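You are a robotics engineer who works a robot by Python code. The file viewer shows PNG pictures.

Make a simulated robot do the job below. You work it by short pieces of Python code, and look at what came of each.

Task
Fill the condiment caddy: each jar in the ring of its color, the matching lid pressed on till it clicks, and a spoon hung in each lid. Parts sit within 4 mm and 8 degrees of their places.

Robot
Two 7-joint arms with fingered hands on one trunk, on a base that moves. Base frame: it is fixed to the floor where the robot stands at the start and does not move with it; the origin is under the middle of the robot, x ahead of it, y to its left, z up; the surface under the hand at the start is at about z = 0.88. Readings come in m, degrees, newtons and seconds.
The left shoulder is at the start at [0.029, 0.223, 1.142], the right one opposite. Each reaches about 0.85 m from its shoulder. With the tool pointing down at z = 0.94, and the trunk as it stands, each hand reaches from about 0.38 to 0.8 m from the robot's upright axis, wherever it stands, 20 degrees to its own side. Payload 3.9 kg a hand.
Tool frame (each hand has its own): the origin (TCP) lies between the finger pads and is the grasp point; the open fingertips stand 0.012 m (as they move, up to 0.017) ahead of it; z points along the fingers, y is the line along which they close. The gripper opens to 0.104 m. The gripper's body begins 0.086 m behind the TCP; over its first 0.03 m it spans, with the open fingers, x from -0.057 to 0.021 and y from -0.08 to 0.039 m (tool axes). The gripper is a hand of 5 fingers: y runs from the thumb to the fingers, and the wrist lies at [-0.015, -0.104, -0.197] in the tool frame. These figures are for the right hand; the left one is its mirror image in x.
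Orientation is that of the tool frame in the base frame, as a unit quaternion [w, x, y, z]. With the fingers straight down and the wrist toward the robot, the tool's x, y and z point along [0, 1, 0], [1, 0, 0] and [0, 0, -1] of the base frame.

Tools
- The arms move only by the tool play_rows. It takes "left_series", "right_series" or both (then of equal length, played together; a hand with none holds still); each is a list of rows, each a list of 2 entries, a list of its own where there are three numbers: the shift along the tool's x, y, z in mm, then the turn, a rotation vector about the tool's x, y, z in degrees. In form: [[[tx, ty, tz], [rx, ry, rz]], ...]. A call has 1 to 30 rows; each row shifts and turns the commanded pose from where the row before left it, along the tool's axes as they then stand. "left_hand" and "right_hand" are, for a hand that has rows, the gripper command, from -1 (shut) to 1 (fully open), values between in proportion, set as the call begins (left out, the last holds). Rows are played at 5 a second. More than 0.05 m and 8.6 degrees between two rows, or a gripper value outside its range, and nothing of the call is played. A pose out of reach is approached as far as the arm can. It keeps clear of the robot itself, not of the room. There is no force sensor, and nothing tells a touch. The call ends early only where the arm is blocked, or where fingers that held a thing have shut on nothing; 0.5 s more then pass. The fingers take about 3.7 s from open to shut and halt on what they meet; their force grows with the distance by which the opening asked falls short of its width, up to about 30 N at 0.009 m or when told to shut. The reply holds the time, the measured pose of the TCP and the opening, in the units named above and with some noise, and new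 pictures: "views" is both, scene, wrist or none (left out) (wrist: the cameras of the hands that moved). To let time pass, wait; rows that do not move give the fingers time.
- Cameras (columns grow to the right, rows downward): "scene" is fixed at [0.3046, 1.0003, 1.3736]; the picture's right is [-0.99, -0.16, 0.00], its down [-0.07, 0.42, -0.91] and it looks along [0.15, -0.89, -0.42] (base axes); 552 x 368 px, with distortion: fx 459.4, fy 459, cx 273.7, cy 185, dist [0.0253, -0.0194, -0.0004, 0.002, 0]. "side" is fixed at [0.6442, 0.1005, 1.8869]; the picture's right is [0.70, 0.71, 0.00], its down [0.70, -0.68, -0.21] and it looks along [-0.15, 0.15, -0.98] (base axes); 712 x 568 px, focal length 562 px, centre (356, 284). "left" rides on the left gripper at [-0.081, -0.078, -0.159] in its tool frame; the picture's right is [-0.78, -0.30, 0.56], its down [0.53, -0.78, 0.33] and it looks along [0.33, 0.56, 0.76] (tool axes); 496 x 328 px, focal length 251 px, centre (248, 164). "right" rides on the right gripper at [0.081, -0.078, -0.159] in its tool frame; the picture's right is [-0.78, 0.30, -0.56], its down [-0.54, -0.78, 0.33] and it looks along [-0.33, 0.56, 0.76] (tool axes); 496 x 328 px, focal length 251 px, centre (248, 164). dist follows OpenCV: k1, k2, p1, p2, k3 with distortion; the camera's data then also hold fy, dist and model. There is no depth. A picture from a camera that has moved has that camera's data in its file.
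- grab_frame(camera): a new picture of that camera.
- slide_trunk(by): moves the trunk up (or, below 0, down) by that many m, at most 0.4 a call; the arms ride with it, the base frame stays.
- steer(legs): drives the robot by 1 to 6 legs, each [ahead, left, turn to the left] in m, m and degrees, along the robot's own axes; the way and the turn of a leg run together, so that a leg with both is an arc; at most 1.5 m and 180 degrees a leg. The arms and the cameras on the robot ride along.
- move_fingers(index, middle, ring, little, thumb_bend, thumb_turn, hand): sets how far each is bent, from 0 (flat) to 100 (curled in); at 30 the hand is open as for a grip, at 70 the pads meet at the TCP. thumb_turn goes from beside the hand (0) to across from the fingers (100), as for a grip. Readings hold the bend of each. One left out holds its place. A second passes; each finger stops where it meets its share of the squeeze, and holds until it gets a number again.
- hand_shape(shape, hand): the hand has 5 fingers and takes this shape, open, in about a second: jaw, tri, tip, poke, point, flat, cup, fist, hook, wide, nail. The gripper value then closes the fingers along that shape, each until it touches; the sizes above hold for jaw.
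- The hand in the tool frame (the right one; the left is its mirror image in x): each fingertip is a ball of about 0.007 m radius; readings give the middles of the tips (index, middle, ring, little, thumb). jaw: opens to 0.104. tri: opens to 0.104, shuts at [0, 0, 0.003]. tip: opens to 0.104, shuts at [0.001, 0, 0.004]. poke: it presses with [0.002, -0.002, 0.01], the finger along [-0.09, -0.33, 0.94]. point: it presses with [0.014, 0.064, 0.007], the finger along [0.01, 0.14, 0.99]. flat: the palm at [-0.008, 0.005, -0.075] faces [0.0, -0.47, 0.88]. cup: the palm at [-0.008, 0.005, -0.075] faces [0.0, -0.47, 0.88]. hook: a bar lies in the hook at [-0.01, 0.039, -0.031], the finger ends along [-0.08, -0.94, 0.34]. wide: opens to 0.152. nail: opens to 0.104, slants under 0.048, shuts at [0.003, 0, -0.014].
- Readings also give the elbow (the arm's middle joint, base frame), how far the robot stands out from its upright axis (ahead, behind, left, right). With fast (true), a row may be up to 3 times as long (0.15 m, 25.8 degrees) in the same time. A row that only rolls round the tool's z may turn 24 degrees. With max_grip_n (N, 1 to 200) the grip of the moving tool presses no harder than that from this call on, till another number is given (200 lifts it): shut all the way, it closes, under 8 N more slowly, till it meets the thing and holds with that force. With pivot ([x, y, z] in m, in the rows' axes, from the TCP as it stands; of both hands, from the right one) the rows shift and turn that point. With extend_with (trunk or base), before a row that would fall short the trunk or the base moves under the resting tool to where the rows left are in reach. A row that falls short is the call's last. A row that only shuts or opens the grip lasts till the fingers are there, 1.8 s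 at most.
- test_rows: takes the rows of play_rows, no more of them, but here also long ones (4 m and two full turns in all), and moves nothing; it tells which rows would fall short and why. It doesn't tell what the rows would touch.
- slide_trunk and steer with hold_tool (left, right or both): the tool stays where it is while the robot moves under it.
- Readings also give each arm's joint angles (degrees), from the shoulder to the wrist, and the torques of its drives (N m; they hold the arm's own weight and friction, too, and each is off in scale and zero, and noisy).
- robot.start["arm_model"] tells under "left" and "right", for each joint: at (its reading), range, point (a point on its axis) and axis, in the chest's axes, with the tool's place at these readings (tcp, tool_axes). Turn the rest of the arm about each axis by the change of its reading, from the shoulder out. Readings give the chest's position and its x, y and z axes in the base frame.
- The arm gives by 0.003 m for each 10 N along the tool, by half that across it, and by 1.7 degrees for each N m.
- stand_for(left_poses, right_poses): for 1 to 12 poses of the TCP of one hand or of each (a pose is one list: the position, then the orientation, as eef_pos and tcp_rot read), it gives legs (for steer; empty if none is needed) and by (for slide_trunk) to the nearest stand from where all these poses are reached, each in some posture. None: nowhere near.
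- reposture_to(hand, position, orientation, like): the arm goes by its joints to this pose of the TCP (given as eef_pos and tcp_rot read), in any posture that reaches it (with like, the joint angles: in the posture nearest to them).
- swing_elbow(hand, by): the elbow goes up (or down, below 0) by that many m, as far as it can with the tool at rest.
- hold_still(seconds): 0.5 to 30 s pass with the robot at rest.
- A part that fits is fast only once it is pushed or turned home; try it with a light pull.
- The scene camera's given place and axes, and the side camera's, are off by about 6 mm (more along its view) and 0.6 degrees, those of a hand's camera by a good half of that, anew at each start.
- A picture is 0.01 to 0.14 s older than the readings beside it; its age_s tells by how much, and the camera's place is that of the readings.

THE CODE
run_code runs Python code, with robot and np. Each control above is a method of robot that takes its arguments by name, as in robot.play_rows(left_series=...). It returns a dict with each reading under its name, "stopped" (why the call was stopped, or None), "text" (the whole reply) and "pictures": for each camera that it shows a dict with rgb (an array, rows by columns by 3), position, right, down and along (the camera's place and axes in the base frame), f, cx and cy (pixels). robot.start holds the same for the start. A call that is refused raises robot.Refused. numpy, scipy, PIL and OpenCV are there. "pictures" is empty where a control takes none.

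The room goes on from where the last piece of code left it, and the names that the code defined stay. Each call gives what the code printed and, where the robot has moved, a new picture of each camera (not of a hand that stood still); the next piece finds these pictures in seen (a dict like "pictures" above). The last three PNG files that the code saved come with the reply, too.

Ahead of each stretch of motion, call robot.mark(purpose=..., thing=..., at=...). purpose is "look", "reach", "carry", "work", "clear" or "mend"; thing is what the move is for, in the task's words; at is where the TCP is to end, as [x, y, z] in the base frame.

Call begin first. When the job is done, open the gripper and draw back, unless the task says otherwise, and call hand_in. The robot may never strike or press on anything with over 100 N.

Request:
begin()

```text
The code runs in /workdir/runs/start0.
time: 0.0
left_eef_pos: [0.4007, 0.4399, 1.1531]
left_tcp_rot: [0.001, 0.707, 0.707, 0.0]
left_grip_width: 0.1036
left_shape: jaw
left_bend: [30.0, 30.0, 30.0, 30.0, 30.0, 97.0]
left_fingertips: [[-0.0059, 0.058, 0.0032], [0.0103, 0.0589, 0.0043], [0.0288, 0.0596, -0.0003], [0.0436, 0.0571, -0.0185], [0.0003, -0.0582, 0.0029]]
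left_joint angles: [11.1, 102.6, 22.2, 106.5, 98.3, -79.4, 21.3]
left_joint torques: [8.34, 12.88, 5.9, -1.9, -0.26, 0.52, 0.04]
left_elbow: [0.0345, 0.5394, 1.2227]
right_eef_pos: [0.433, 0.0591, 1.2193]
right_tcp_rot: [-0.001, 0.708, 0.707, 0.0]
right_grip_width: 0.1038
right_shape: jaw
right_bend: [30.0, 30.0, 30.0, 30.0, 30.0, 97.0]
right_fingertips: [[0.0058, 0.0576, 0.0036], [-0.011, 0.0598, 0.0047], [-0.0276, 0.0591, 0.0002], [-0.043, 0.0577, -0.0187], [-0.0002, -0.0593, 0.0024]]
right_joint angles: [129.1, 7.8, -80.8, 86.9, -92.0, 98.8, -101.2]
right_joint torques: [14.92, 2.08, 6.12, -3.2, -0.62, -0.23, 0.02]
right_elbow: [0.2946, -0.2443, 1.3347]
trunk travel left (down, up): [-0.259, 0.132]
robot x, y, heading: [0.0016, 0.0032, 0.0]
stands out: [0.509, 0.39, 0.613, 0.307]
chest position: [-0.0112, 0.0028, 1.1427]
chest axes: [[0.9979, -0.0001, -0.0648], [0.0, 1.0, -0.0022], [0.0648, 0.0022, 0.9979]]
at 0 s; pictures: scene, right, left, side
```

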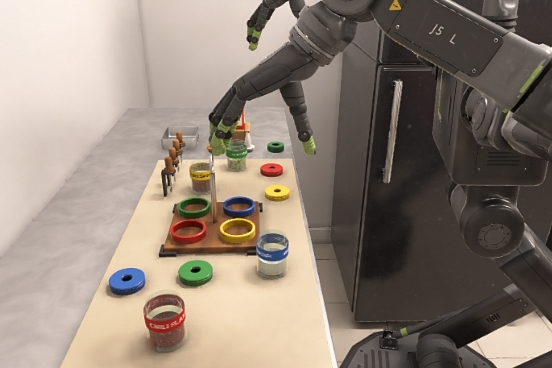

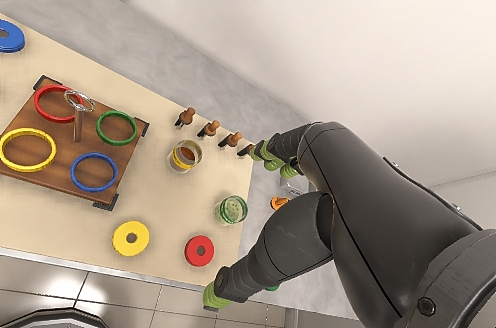

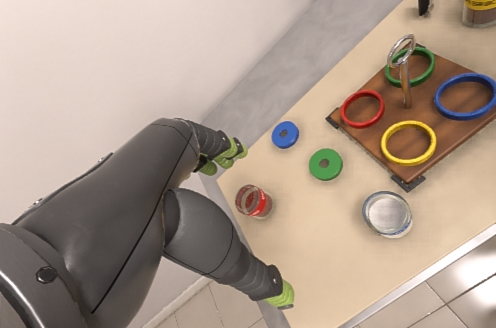

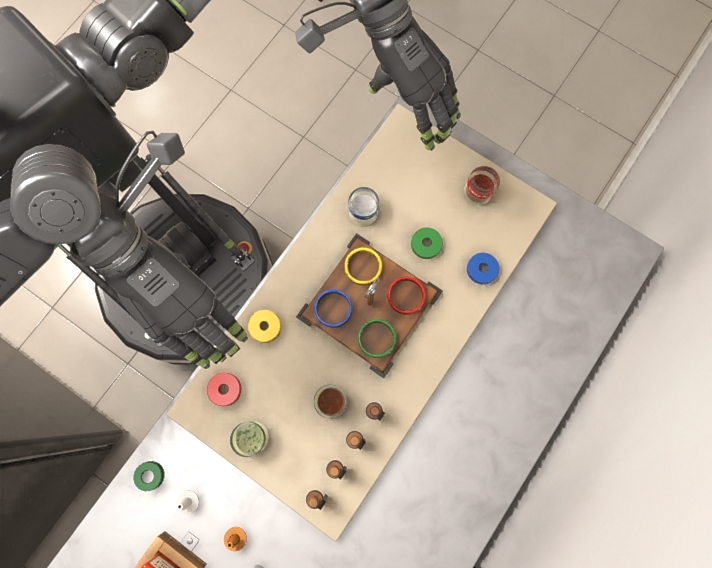

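```python
import numpy as np, cv2, os
from PIL import Image
S=robot.start
print(S.keys())
print(S['arm_model'])
for k,p in S['pictures'].items():
    print(k,{a:(b if a!='rgb' else b.shape) for a,b in p.items()})
def save(img,name,box=None,s=3):
    if box is not None:
        x0,y0,x1,y1=box; img=img[y0:y1,x0:x1]
    im=cv2.resize(img,None,fx=s,fy=s,interpolation=cv2.INTER_CUBIC)
    Image.fromarray(im).save(name)
P0=S['pictures']
save(P0['side']['rgb'],'a.png',(150,130,560,568),3)
save(P0['scene']['rgb'],'b.png',(90,100,330,368),4)
save(P0['right']['rgb'],'c.png',(0,0,330,328),4)
```

```text
dict_keys(['stopped', 'text', 'time', 'left_eef_pos', 'left_tcp_rot', 'left_grip_width', 'left_shape', 'left_bend', 'left_fingertips', 'left_joint angles', 'left_joint torques', 'left_elbow', 'right_eef_pos', 'right_tcp_rot', 'right_grip_width', 'right_shape', 'right_bend', 'right_fingertips', 'right_joint angles', 'right_joint torques', 'right_elbow', 'trunk travel left (down, up)', 'robot x, y, heading', 'stands out', 'chest position', 'chest axes', 'pictures', 'arm_model'])
{'left': {'at': [11.11, 102.58, 22.24, 106.54, 98.3, -79.41, 21.27], 'range': [[-66.0, 170.0], [-23.0, 147.0], [-147.0, 147.0], [2.0, 144.0], [-164.0, 164.0], [-115.0, 115.0], [-172.0, 172.0]], 'point': [[0.0394, 0.151, 0.0009], [0.0394, 0.2205, 0.0011], [0.0353, 0.3164, 0.0223], [0.0423, 0.5384, 0.0826], [0.1251, 0.522, 0.1341], [0.2925, 0.4484, 0.2281], [0.3284, 0.4486, 0.1864]], 'axis': [[0.0001, -1.0, -0.0022], [0.9812, -0.0003, 0.1931], [0.0422, -0.9755, -0.2159], [0.5457, 0.2035, -0.8129], [-0.8143, 0.3578, -0.4571], [-0.2746, -0.9312, -0.2398], [-0.6523, -0.0028, 0.7579]], 'slides': [False, False, False, False, False, False, False], 'tcp': [0.4095, 0.4341, 0.038], 'tool_axes': [[-0.0004, 1.0, 0.0034],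 [0.9979, 0.0001, 0.0648], [0.0648, 0.0034, -0.9979]]}, 'right': {'at': [129.15, 7.85, -80.8, 86.93, -91.95, 98.81, -101.17], 'range': [[-66.0, 170.0], [-23.0, 147.0], [-147.0, 147.0], [2.0, 144.0], [-164.0, 164.0], [-115.0, 115.0], [-172.0, 172.0]], 'point': [[0.0395, -0.1561, 0.0002], [0.0395, -0.2256, 0.0001], [0.1149, -0.2392, 0.0616], [0.2911, -0.2512, 0.2092], [0.3108, -0.1613, 0.2451], [0.3199, 0.0379, 0.2954], [0.3558, 0.0381, 0.2537]], 'axis': [[0.0001, -1.0, -0.0022], [0.6317, 0.0018, -0.7752], [0.768, -0.1378, 0.6254], [-0.6404, -0.1601, 0.7511], [0.0445, 0.9686, 0.2445], [-0.7445, 0.1954, -0.6385], [0.6515, 0.0033, -0.7586]], 'slides': [False, False, False, False, False, False, False], 'tcp': [0.4367, 0.0537, 0.1053], 'tool_axes': [[-0.0009, 1.0, 0.0036], [0.998, 0.0007, 0.0637], [0.0637, 0.0036, -0.998]]}}
scene {'position': array([0.3046, 1.0003, 1.3736]), 'right': array([-0.987 , -0.1609,  0.    ]), 'down': array([-0.0681,  0.4177, -0.906 ]), 'along': array([ 0.1458, -0.8942, -0.4232]), 'f': 459.4, 'cx': 273.7, 'cy': 185.0, 'fy': 459.0, 'dist': array([ 0.0253, -0.0194, -0.0004,  0.002 ,  0.    ]), 'model': 'radial', 'age_s': 0.041, 'rgb': (368, 552, 3)}
right {'position': array([0.356 , 0.142 , 1.3772]), 'right': array([ 0.2998, -0.775 ,  0.5563]), 'down': array([-0.7757, -0.5375, -0.3308]), 'along': array([ 0.5554, -0.3323, -0.7623]), 'f': 250.7, 'cx': 248.0, 'cy': 164.0, 'age_s': 0.028, 'rgb': (328, 496, 3)}
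left {'position': array([0.3217, 0.3588, 1.3128]), 'right': array([-0.297 , -0.7765, -0.5556]), 'down': array([-0.7769,  0.5349, -0.3324]), 'along': array([ 0.5553,  0.333 , -0.762 ]), 'f': 250.7, 'cx': 248.0, 'cy': 164.0, 'age_s': 0.026, 'rgb': (328, 496, 3)}
side {'position': array([0.6442, 0.1005, 1.8869]), 'right': array([0.7008, 0.7133, 0.    ]), 'down': array([ 0.6971, -0.6849, -0.212 ]), 'along': array([-0.1512,  0.1485, -0.9773]), 'f': 561.6, 'cx': 356.0, 'cy': 284.0, 'age_s': 0.048, 'rgb': (568, 712, 3)}
at 0 s; pictures: a.png, b.png, c.png
```

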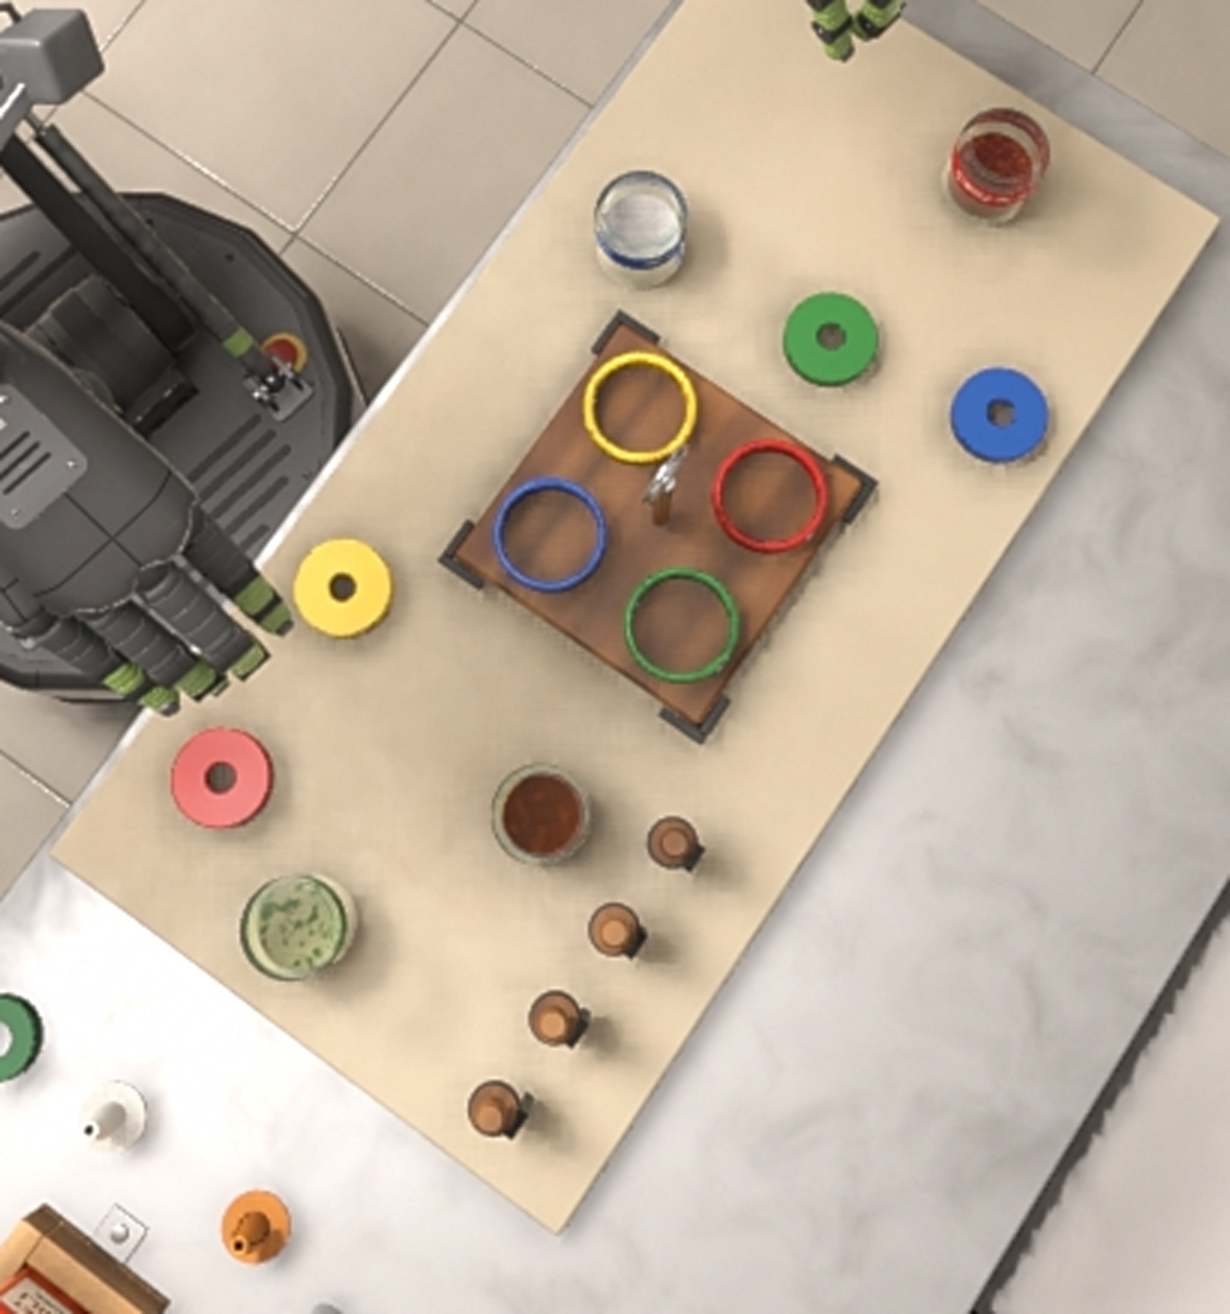

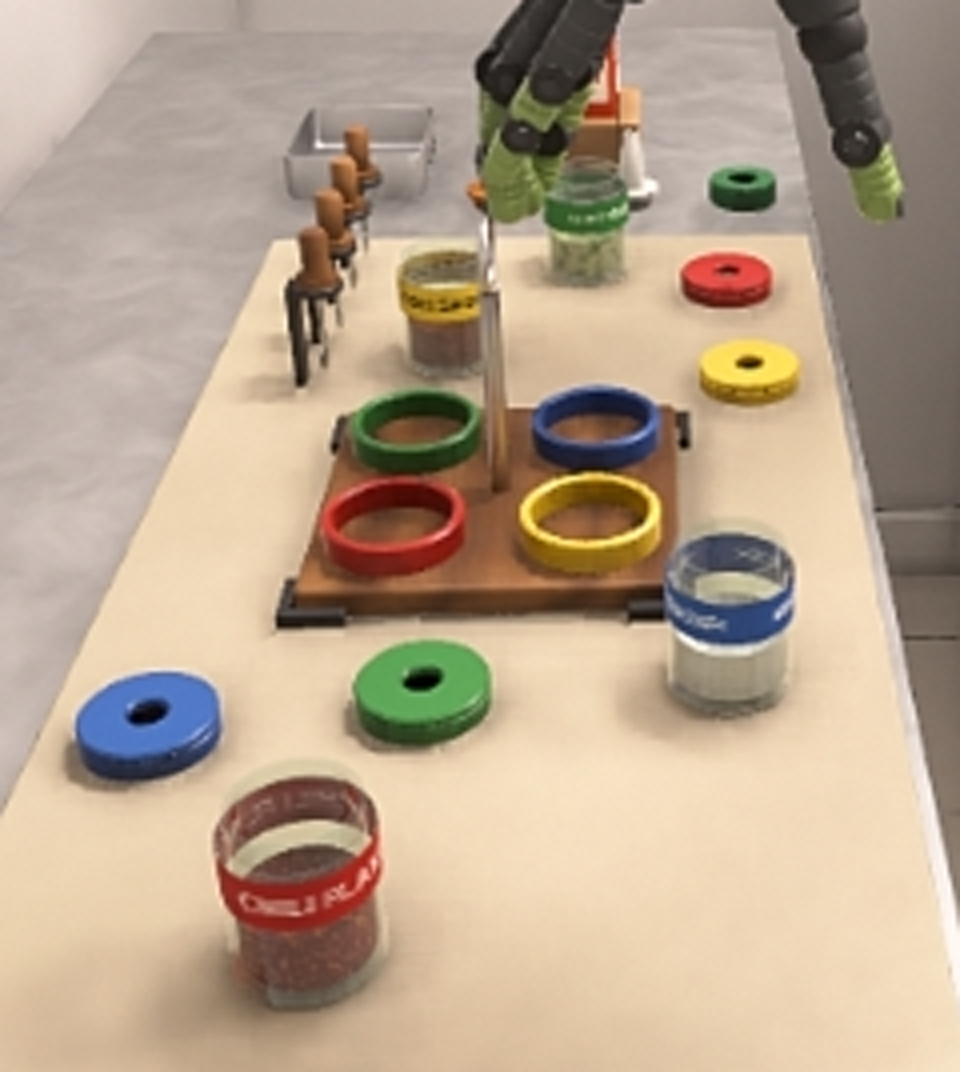

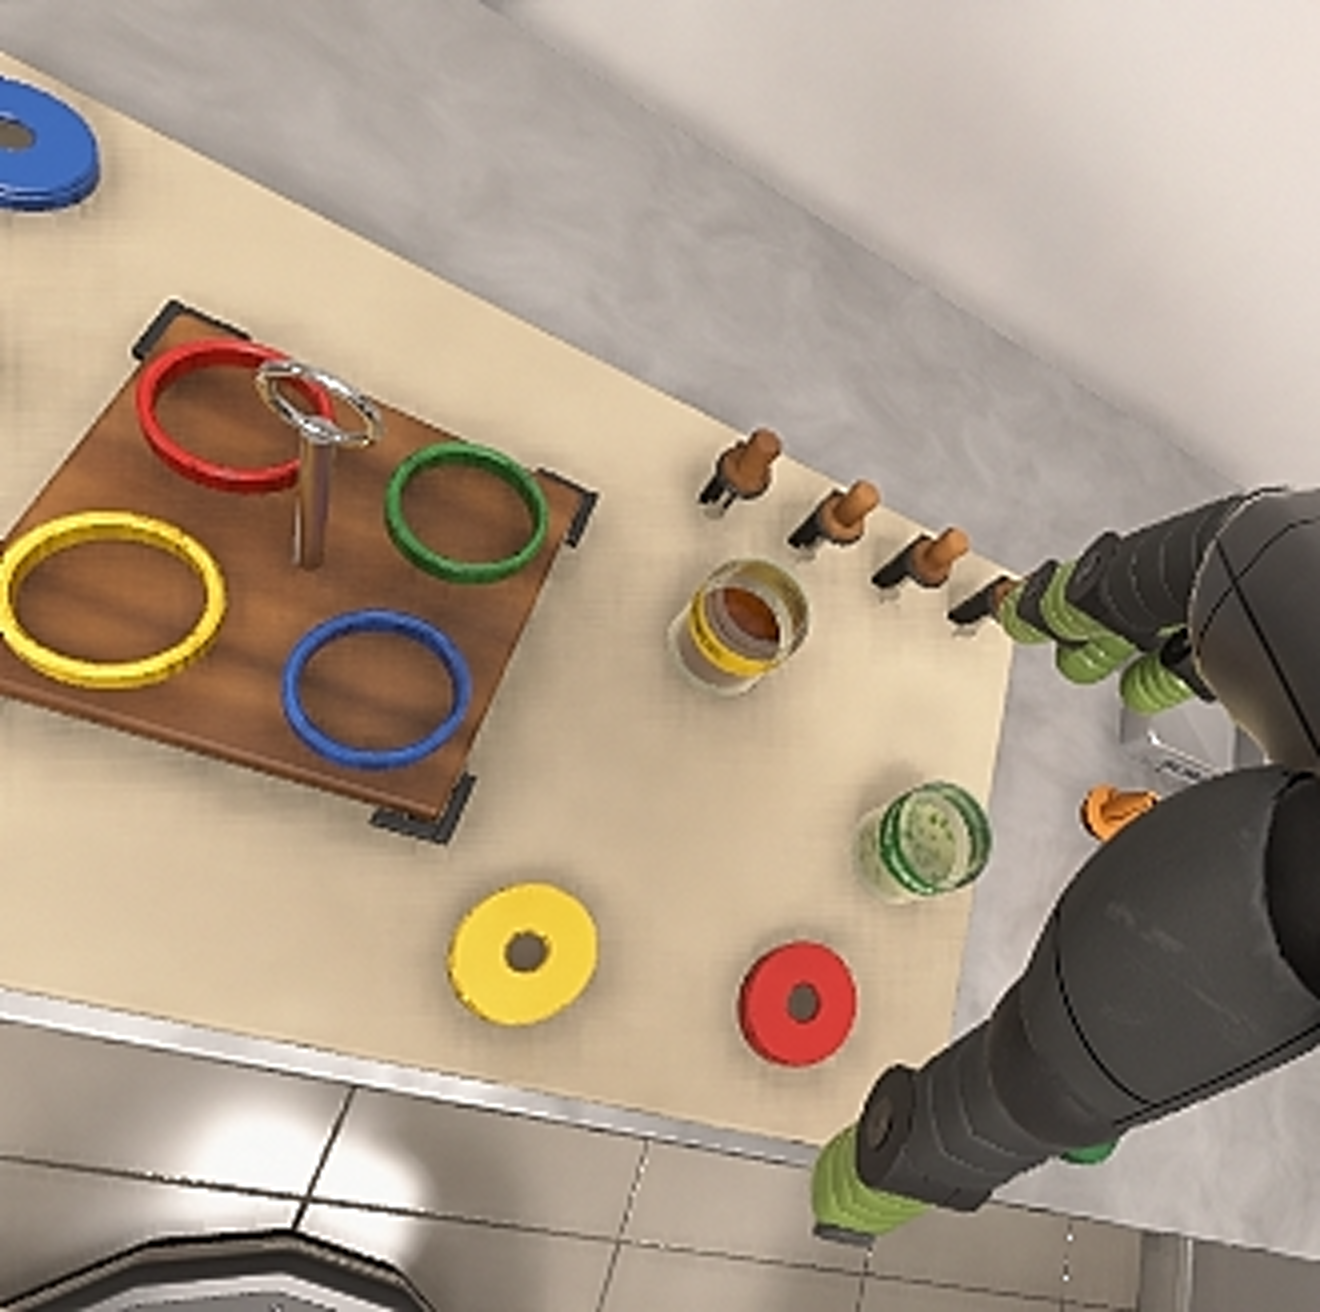

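```python
def grab(cam,n=6):
    ims=[];ps=[]
    for i in range(n):
        r=robot.grab_frame(camera=cam); p=r['pictures'][cam]; ims.append(p['rgb'].astype(float)); ps.append(p)
    q=dict(ps[-1]); q['rgb']=np.clip(np.mean(ims,0)+.5,0,255).astype(np.uint8)
    for k in ['position','right','down','along']:
        q[k]=np.mean([p[k] for p in ps],0)
    q['r']=r
    return q
A={c:grab(c,8) for c in ['scene','side','left','right']}
print(A['left']['r']['text'])
for c in A: print(c,A[c]['position'],A[c]['along'])
save(A['scene']['rgb'],'a.png',(145,115,305,215),8)
save(A['scene']['rgb'],'b.png',(95,220,305,360),6)
save(A['left']['rgb'],'c.png',(220,0,496,250),5)
```

```text
taken
scene [0.3046 1.0003 1.3736] [ 0.1458 -0.8942 -0.4232]
side [0.6442 0.1005 1.8869] [-0.1512  0.1485 -0.9773]
left [0.3217 0.3588 1.3128] [ 0.5553  0.333  -0.762 ]
right [0.356  0.142  1.3772] [ 0.5554 -0.3323 -0.7623]
at 0 s; pictures: a.png, b.png, c.png
```

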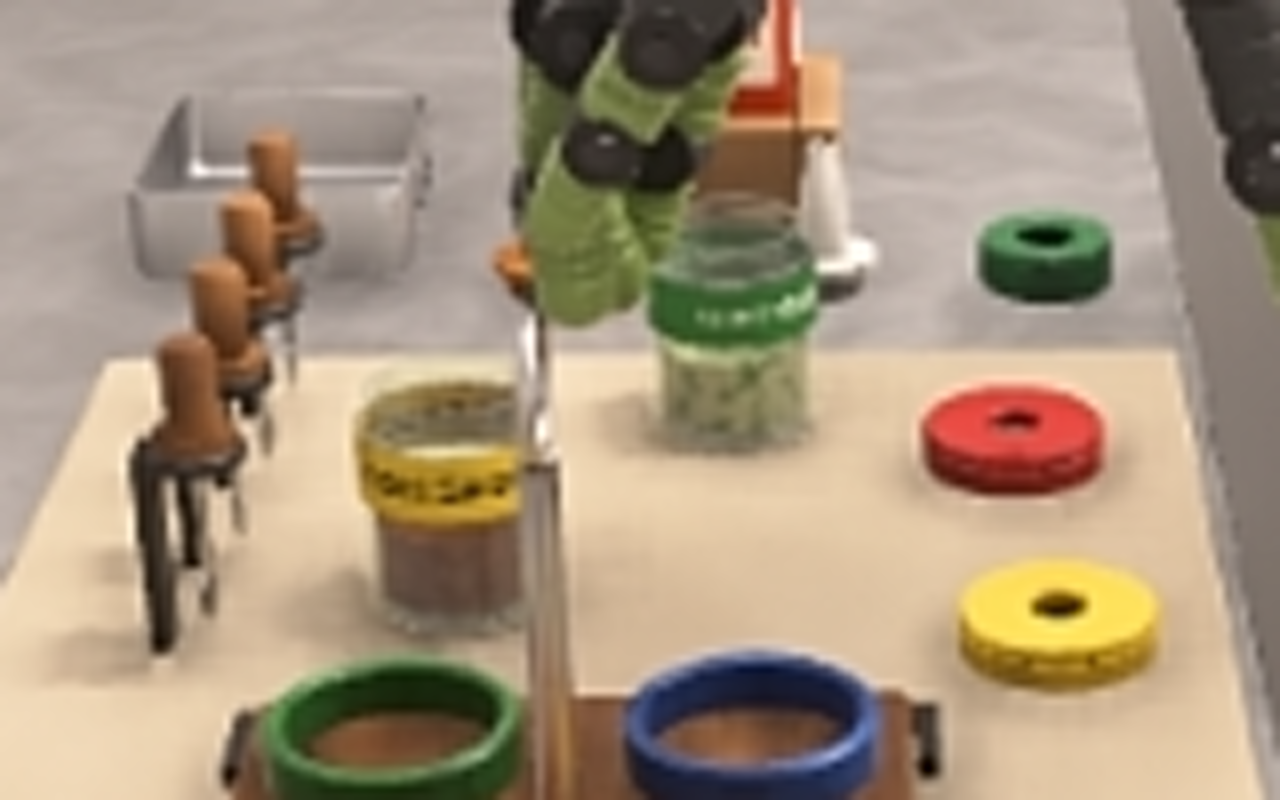

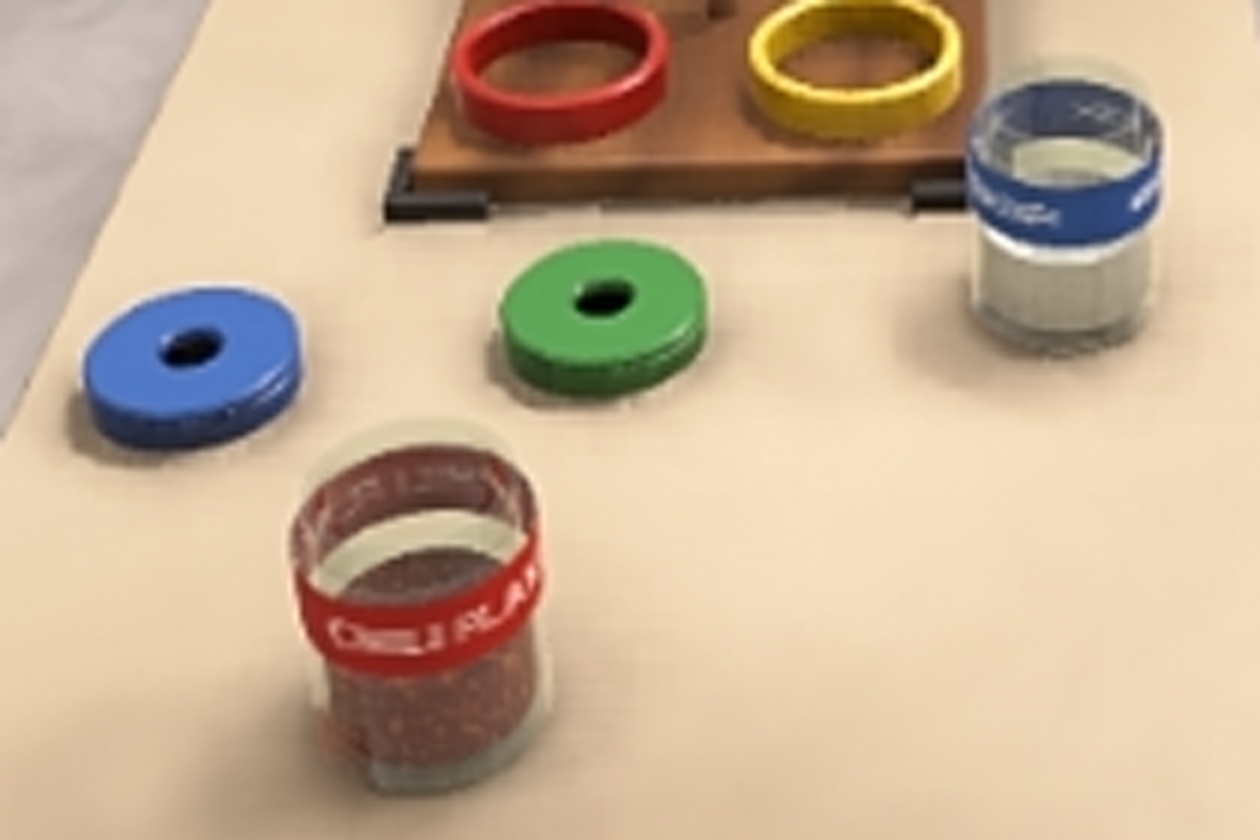

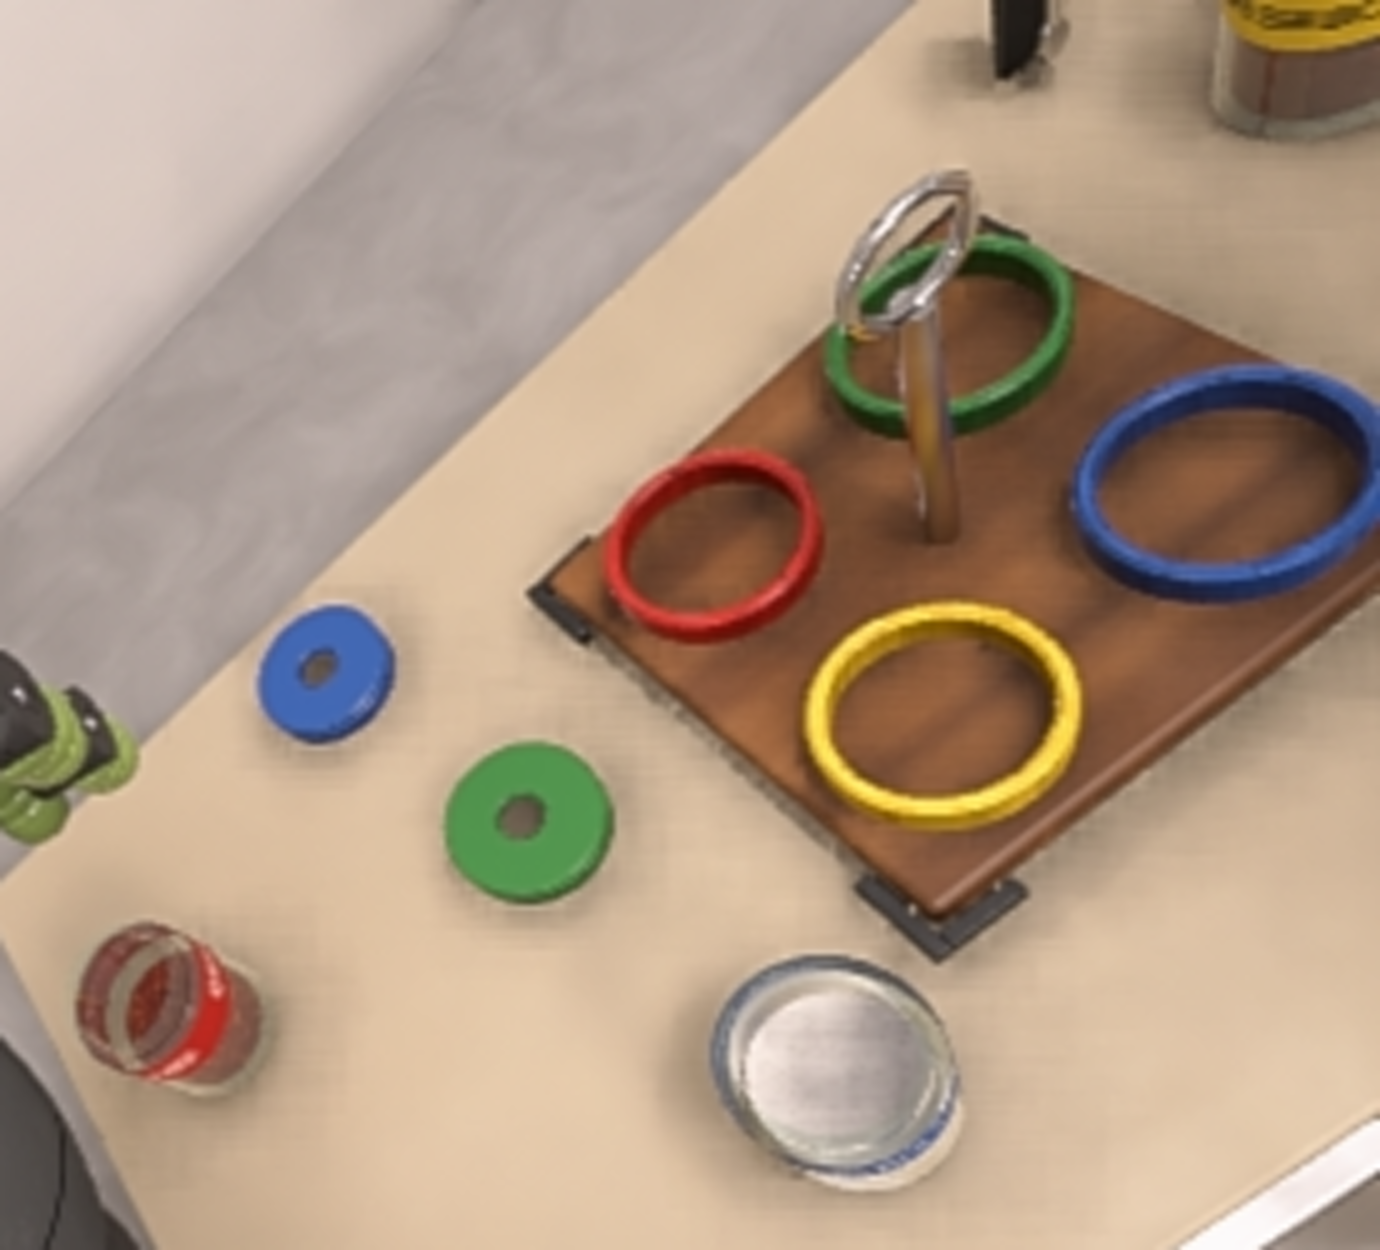

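```python
from scipy.spatial.transform import Rotation as Rot
from scipy.optimize import least_squares
def camR(p): 
    M=np.array([p['right'],p['down'],p['along']]).T
    u,s,vt=np.linalg.svd(M); return u@vt
CAL={c:np.zeros(6) for c in ['scene','side','left','right']}
def cpose(p,c,cal=None):
    e=(cal or CAL)[c]; R=camR(p)
    return np.array(p['position'])+R@e[:3], R@Rot.from_rotvec(e[3:]).as_matrix()
def proj(p,c,X,cal=None):
    o,R=cpose(p,c,cal); Y=(np.atleast_2d(X)-o)@R
    x=Y[:,0]/Y[:,2]; y=Y[:,1]/Y[:,2]
    if 'dist' in p:
        k1,k2,p1,p2,k3=p['dist']; r2=x*x+y*y; d=1+k1*r2+k2*r2**2+k3*r2**3
        x,y=x*d+2*p1*x*y+p2*(r2+2*x*x), y*d+p1*(r2+2*y*y)+2*p2*x*y
    return np.stack([p['f']*x+p['cx'],p.get('fy',p['f'])*y+p['cy']],1)
def ray(p,c,uv,cal=None):
    o,R=cpose(p,c,cal); uv=np.array(uv,float).reshape(-1,1,2)
    K=np.array([[p['f'],0,p['cx']],[0,p.get('fy',p['f']),p['cy']],[0,0,1]])
    xy=cv2.undistortPoints(uv,K,np.array(p.get('dist',np.zeros(5)),float)).reshape(-1,2)
    d=np.c_[xy,np.ones(len(xy))]@R.T
    return o,d/np.linalg.norm(d,axis=1,keepdims=True)
def onz(p,c,uv,z,cal=None):
    o,d=ray(p,c,uv,cal); return np.squeeze(o+d*((z-o[2])/d[:,2:3]))
def U(box,s,d): return {k:(box[0]+(v[0]+.5)/s,box[1]+(v[1]+.5)/s) for k,v in d.items()}
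obs={}
obs['side']=U((150,130),3,dict(lb=(1001,413),lg=(831,337),ly=(342,587),lr=(221,777),ry=(640,406),rr=(771,494),rb=(549,534),rg=(682,625),m1=(1219,216),m2=(558,1233),m3=(50,857),b1=(621,311),b2=(878,484),b3=(701,742),b4=(440,560),s1=(675,843),s2=(614,932),s3=(554,1022),s4=(492,1113)))
obs['scene']={**U((145,115),8,dict(ly=(1058,604),lr=(1014,419),rg=(395,722),rb=(752,714),m2=(106,359),m3=(1175,350),s1=(186,343),s2=(218,267),s3=(246,200),s4=(273,138))),**U((95,220),6,dict(lb=(191,347),lg=(604,297),rr=(560,52),ry=(856,47),b2=(385,197)))}
obs['left']=U((220,0),5,dict(lb=(319,667),lg=(521,815),rr=(713,536),ry=(943,708),rg=(950,326),rb=(1240,470),b2=(527,593),b1=(938,958)))
obs['right']=U((0,0),4,dict(ly=(527,952),lr=(803,1002),rr=(235,410),ry=(110,595),rg=(468,509),rb=(378,688),b2=(174,300),b3=(599,494),b4=(446,842),s1=(767,440),s2=(865,492),s3=(955,540),lb=(10,132)))
names=sorted({k for c in obs for k in obs[c] if sum(k in obs[d] for d in obs)>=2})
cams=list(CAL)
X0=np.array([onz(A['side'],'side',obs['side'][n],0.9) for n in names])
def res(x):
    cal={c:x[6*i:6*i+6] for i,c in enumerate(cams)}; X=x[24:].reshape(-1,3); r=[]
    for c in cams:
        for k,uv in obs[c].items():
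            if k in names: r+=list((proj(A[c],c,X[names.index(k)],cal)[0]-uv)/0.4)
        sc=1 if c in('scene','side') else .55
        r+=list(cal[c][:3]/(np.array([.004,.004,.007])*sc))+list(cal[c][3:]/np.radians(.4*sc))
    return np.array(r)
sol=least_squares(res,np.r_[np.zeros(24),X0.ravel()])
print(sol.cost, len(sol.fun)-len(sol.x))
for i,c in enumerate(cams):
    CAL[c]=sol.x[6*i:6*i+6]; print(c,(CAL[c][:3]*1000).round(1),np.degrees(CAL[c][3:]).round(2))
PT=dict(zip(names,sol.x[24:].reshape(-1,3)))
for n in names: print(n,PT[n].round(4),{c:(proj(A[c],c,PT[n])[0]-obs[c][n]).round(1).tolist() for c in cams if n in obs[c]})
```

```text
21.887164652427355 54
scene [ 0.2  1.8 -1.3] [-0.88  0.69  0.15]
side [ 2.2 -3.4  4.3] [ 0.09 -0.04 -0.07]
left [ 0.6 -0.8  4. ] [ 0.1   0.   -0.14]
right [ 1.6  0.6 -4.1] [ 0.04 -0.1  -0.06]
b1 [0.4242 0.3222 0.9028] {'side': [0.3, -0.0], 'left': [0.2, 0.0]}
b2 [0.6071 0.3558 0.9039] {'scene': [-0.2, 0.3], 'side': [-0.0, -0.3], 'left': [0.4, -0.7], 'right': [-0.3, 0.1]}
b3 [0.6408 0.1727 0.9075] {'side': [-0.2, 0.2], 'right': [-0.2, -0.2]}
b4 [0.4586 0.1382 0.9031] {'side': [-0.2, 0.1], 'right': [-0.2, -0.1]}
lb [0.6297 0.4372 0.9088] {'scene': [-0.1, -0.1], 'side': [0.0, 0.4], 'left': [-0.0, -0.1], 'right': [-0.5, 0.2]}
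lg [0.5258 0.3993 0.9095] {'scene': [-0.2, -0.2], 'side': [0.2, 0.0], 'left': [0.3, 0.3]}
lr [ 0.4641 -0.0356  0.9111] {'scene': [-0.1, -0.1], 'side': [-0.0, 0.0], 'right': [-0.1, 0.0]}
ly [0.4321 0.0868 0.9098] {'scene': [0.2, -0.1], 'side': [0.2, 0.2], 'right': [-0.1, 0.1]}
m2 [ 0.7734 -0.0684  0.8974] {'scene': [0.4, -0.0], 'side': [0.2, 0.1]}
m3 [ 0.4258 -0.1378  0.8944] {'scene': [-0.4, 0.1], 'side': [-0.2, -0.1]}
rb [0.4955 0.1932 0.9255] {'scene': [0.4, 0.1], 'side': [-0.1, -0.1], 'left': [-0.2, -0.0], 'right': [0.3, -0.1]}
rg [0.586  0.2109 0.9249] {'scene': [-0.2, 0.2], 'side': [-0.2, -0.3], 'left': [-0.1, -0.1], 'right': [0.2, -0.0]}
rr [0.5684 0.3011 0.9257] {'scene': [0.2, -0.1], 'side': [-0.3, -0.1], 'left': [-0.5, 0.4], 'right': [0.5, -0.1]}
ry [0.4786 0.2837 0.9254] {'scene': [0.2, -0.1], 'side': [-0.0, 0.2], 'left': [-0.0, 0.1], 'right': [-0.0, -0.1]}
s1 [0.6681 0.1216 0.9881] {'scene': [-0.2, -0.1], 'side': [0.1, -0.1], 'right': [0.0, 0.3]}
s2 [0.6778 0.068  0.9886] {'scene': [-0.0, 0.0], 'side': [0.2, -0.2], 'right': [0.3, 0.2]}
s3 [0.6878 0.0151 0.9887] {'scene': [0.1, 0.1], 'side': [-0.0, -0.0], 'right': [0.1, -0.1]}
s4 [ 0.6975 -0.0371  0.9899] {'scene': [0.0, -0.0], 'side': [0.0, 0.0]}
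at 0 s; pictures: none, as the robot has not moved
```

```python
def tri(ob,PP=None):
    M=np.zeros((3,3));b=np.zeros(3);L=[]
    for p,c,uv in ob:
        o,d=ray(p,c,uv); d=d[0]; Q=np.eye(3)-np.outer(d,d); M+=Q; b+=Q@o; L.append((Q,o))
    X=np.linalg.solve(M,b); return X,[round(1000*np.linalg.norm(Q@(X-o)),1) for Q,o in L]
post=np.mean([PT[k] for k in['rb','rg','rr','ry']],0); print(post)
def circ(c,r,n=72):
    t=np.linspace(0,2*np.pi,n); return np.array(c)+np.c_[r*np.cos(t),r*np.sin(t),0*t]
def overlay(p,c,curves,box,s,name=None,col=(0,255,255),dots=True):
    x0,y0,x1,y1=box
    im=cv2.resize(p['rgb'][y0:y1,x0:x1],None,fx=s,fy=s,interpolation=cv2.INTER_CUBIC).copy()
    for C in curves:
        uv=(proj(p,c,C)-[x0,y0])*s-.5
        for q in uv:
            if abs(q).max()<5000: cv2.circle(im,(int(round(q[0]*16)),int(round(q[1]*16))),16,col,-1,cv2.LINE_AA,4)
    if name: Image.fromarray(im).save(name)
    return im
a=np.radians(10.8); ex=np.array([np.cos(a),np.sin(a),0]); ey=np.array([-np.sin(a),np.cos(a),0]); ez=np.array([0,0,1.])
def onplane(p,c,uv,P,n):
    o,d=ray(p,c,uv); d=d[0]; return o+d*((P-o)@n)/(d@n)
for uv in [(960,170),(838,295),(905,200),(910,303),(975,215),(860,335)]:
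    X=onplane(A['left'],'left',U((220,0),5,{'a':uv})['a'],post,ex); print('L',round((X-post)@ey,4),round(X[2],4))
for uv in [(257,380),(384,428),(335,380),(318,428)]:
    X=onplane(A['right'],'right',U((0,0),4,{'a':uv})['a'],post,ex); print('R',round((X-post)@ey,4),round(X[2],4))
sd=lambda uv:(A['side'],'side',U((150,130),3,{'a':uv})['a'])
s1=lambda uv:(A['scene'],'scene',U((145,115),8,{'a':uv})['a'])
s2=lambda uv:(A['scene'],'scene',U((95,220),6,{'a':uv})['a'])
J={}
for k,o in dict(r=[sd((1000,156)),s2((416,523))],b=[sd((642,216)),s2((1066,133))],y=[sd((541,815)),s1((450,420))],g=[sd((293,928)),s1((733,255))]).items():
    J[k],e=tri(o); print(k,J[k].round(4),e)
cur=[]
for k in J:
    for z,r in[(0.896,.026),(J[k][2],.027),(J[k][2]+.007,.026)]: cur.append(circ([*J[k][:2],z],r,40))
overlay(A['scene'],'scene',cur,(130,125,305,360),6,'a.png')
overlay(A['side'],'side',cur,(220,160,520,470),4,'b.png')
save(A['right']['rgb'],'c.png',(160,95,260,180),12)
```

```text
[0.53213787 0.24721607 0.92535546]
L -0.0126 1.0488
L 0.02 1.045
L 0.001 1.0545
L 0.003 1.0223
L -0.0155 1.0316
L 0.0167 1.0265
R 0.0181 1.0359
R -0.0191 1.041
R -0.0036 1.056
R -0.0 1.0228
r [0.523  0.5389 0.9484] [np.float64(0.3), np.float64(0.3)]
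b [0.4015 0.3606 0.9506] [np.float64(0.3), np.float64(0.3)]
y [0.608  0.0807 0.9513] [np.float64(0.2), np.float64(0.2)]
g [ 0.5572 -0.0549  0.9525] [np.float64(0.7), np.float64(0.7)]
at 0 s; pictures: a.png, b.png, c.png
```

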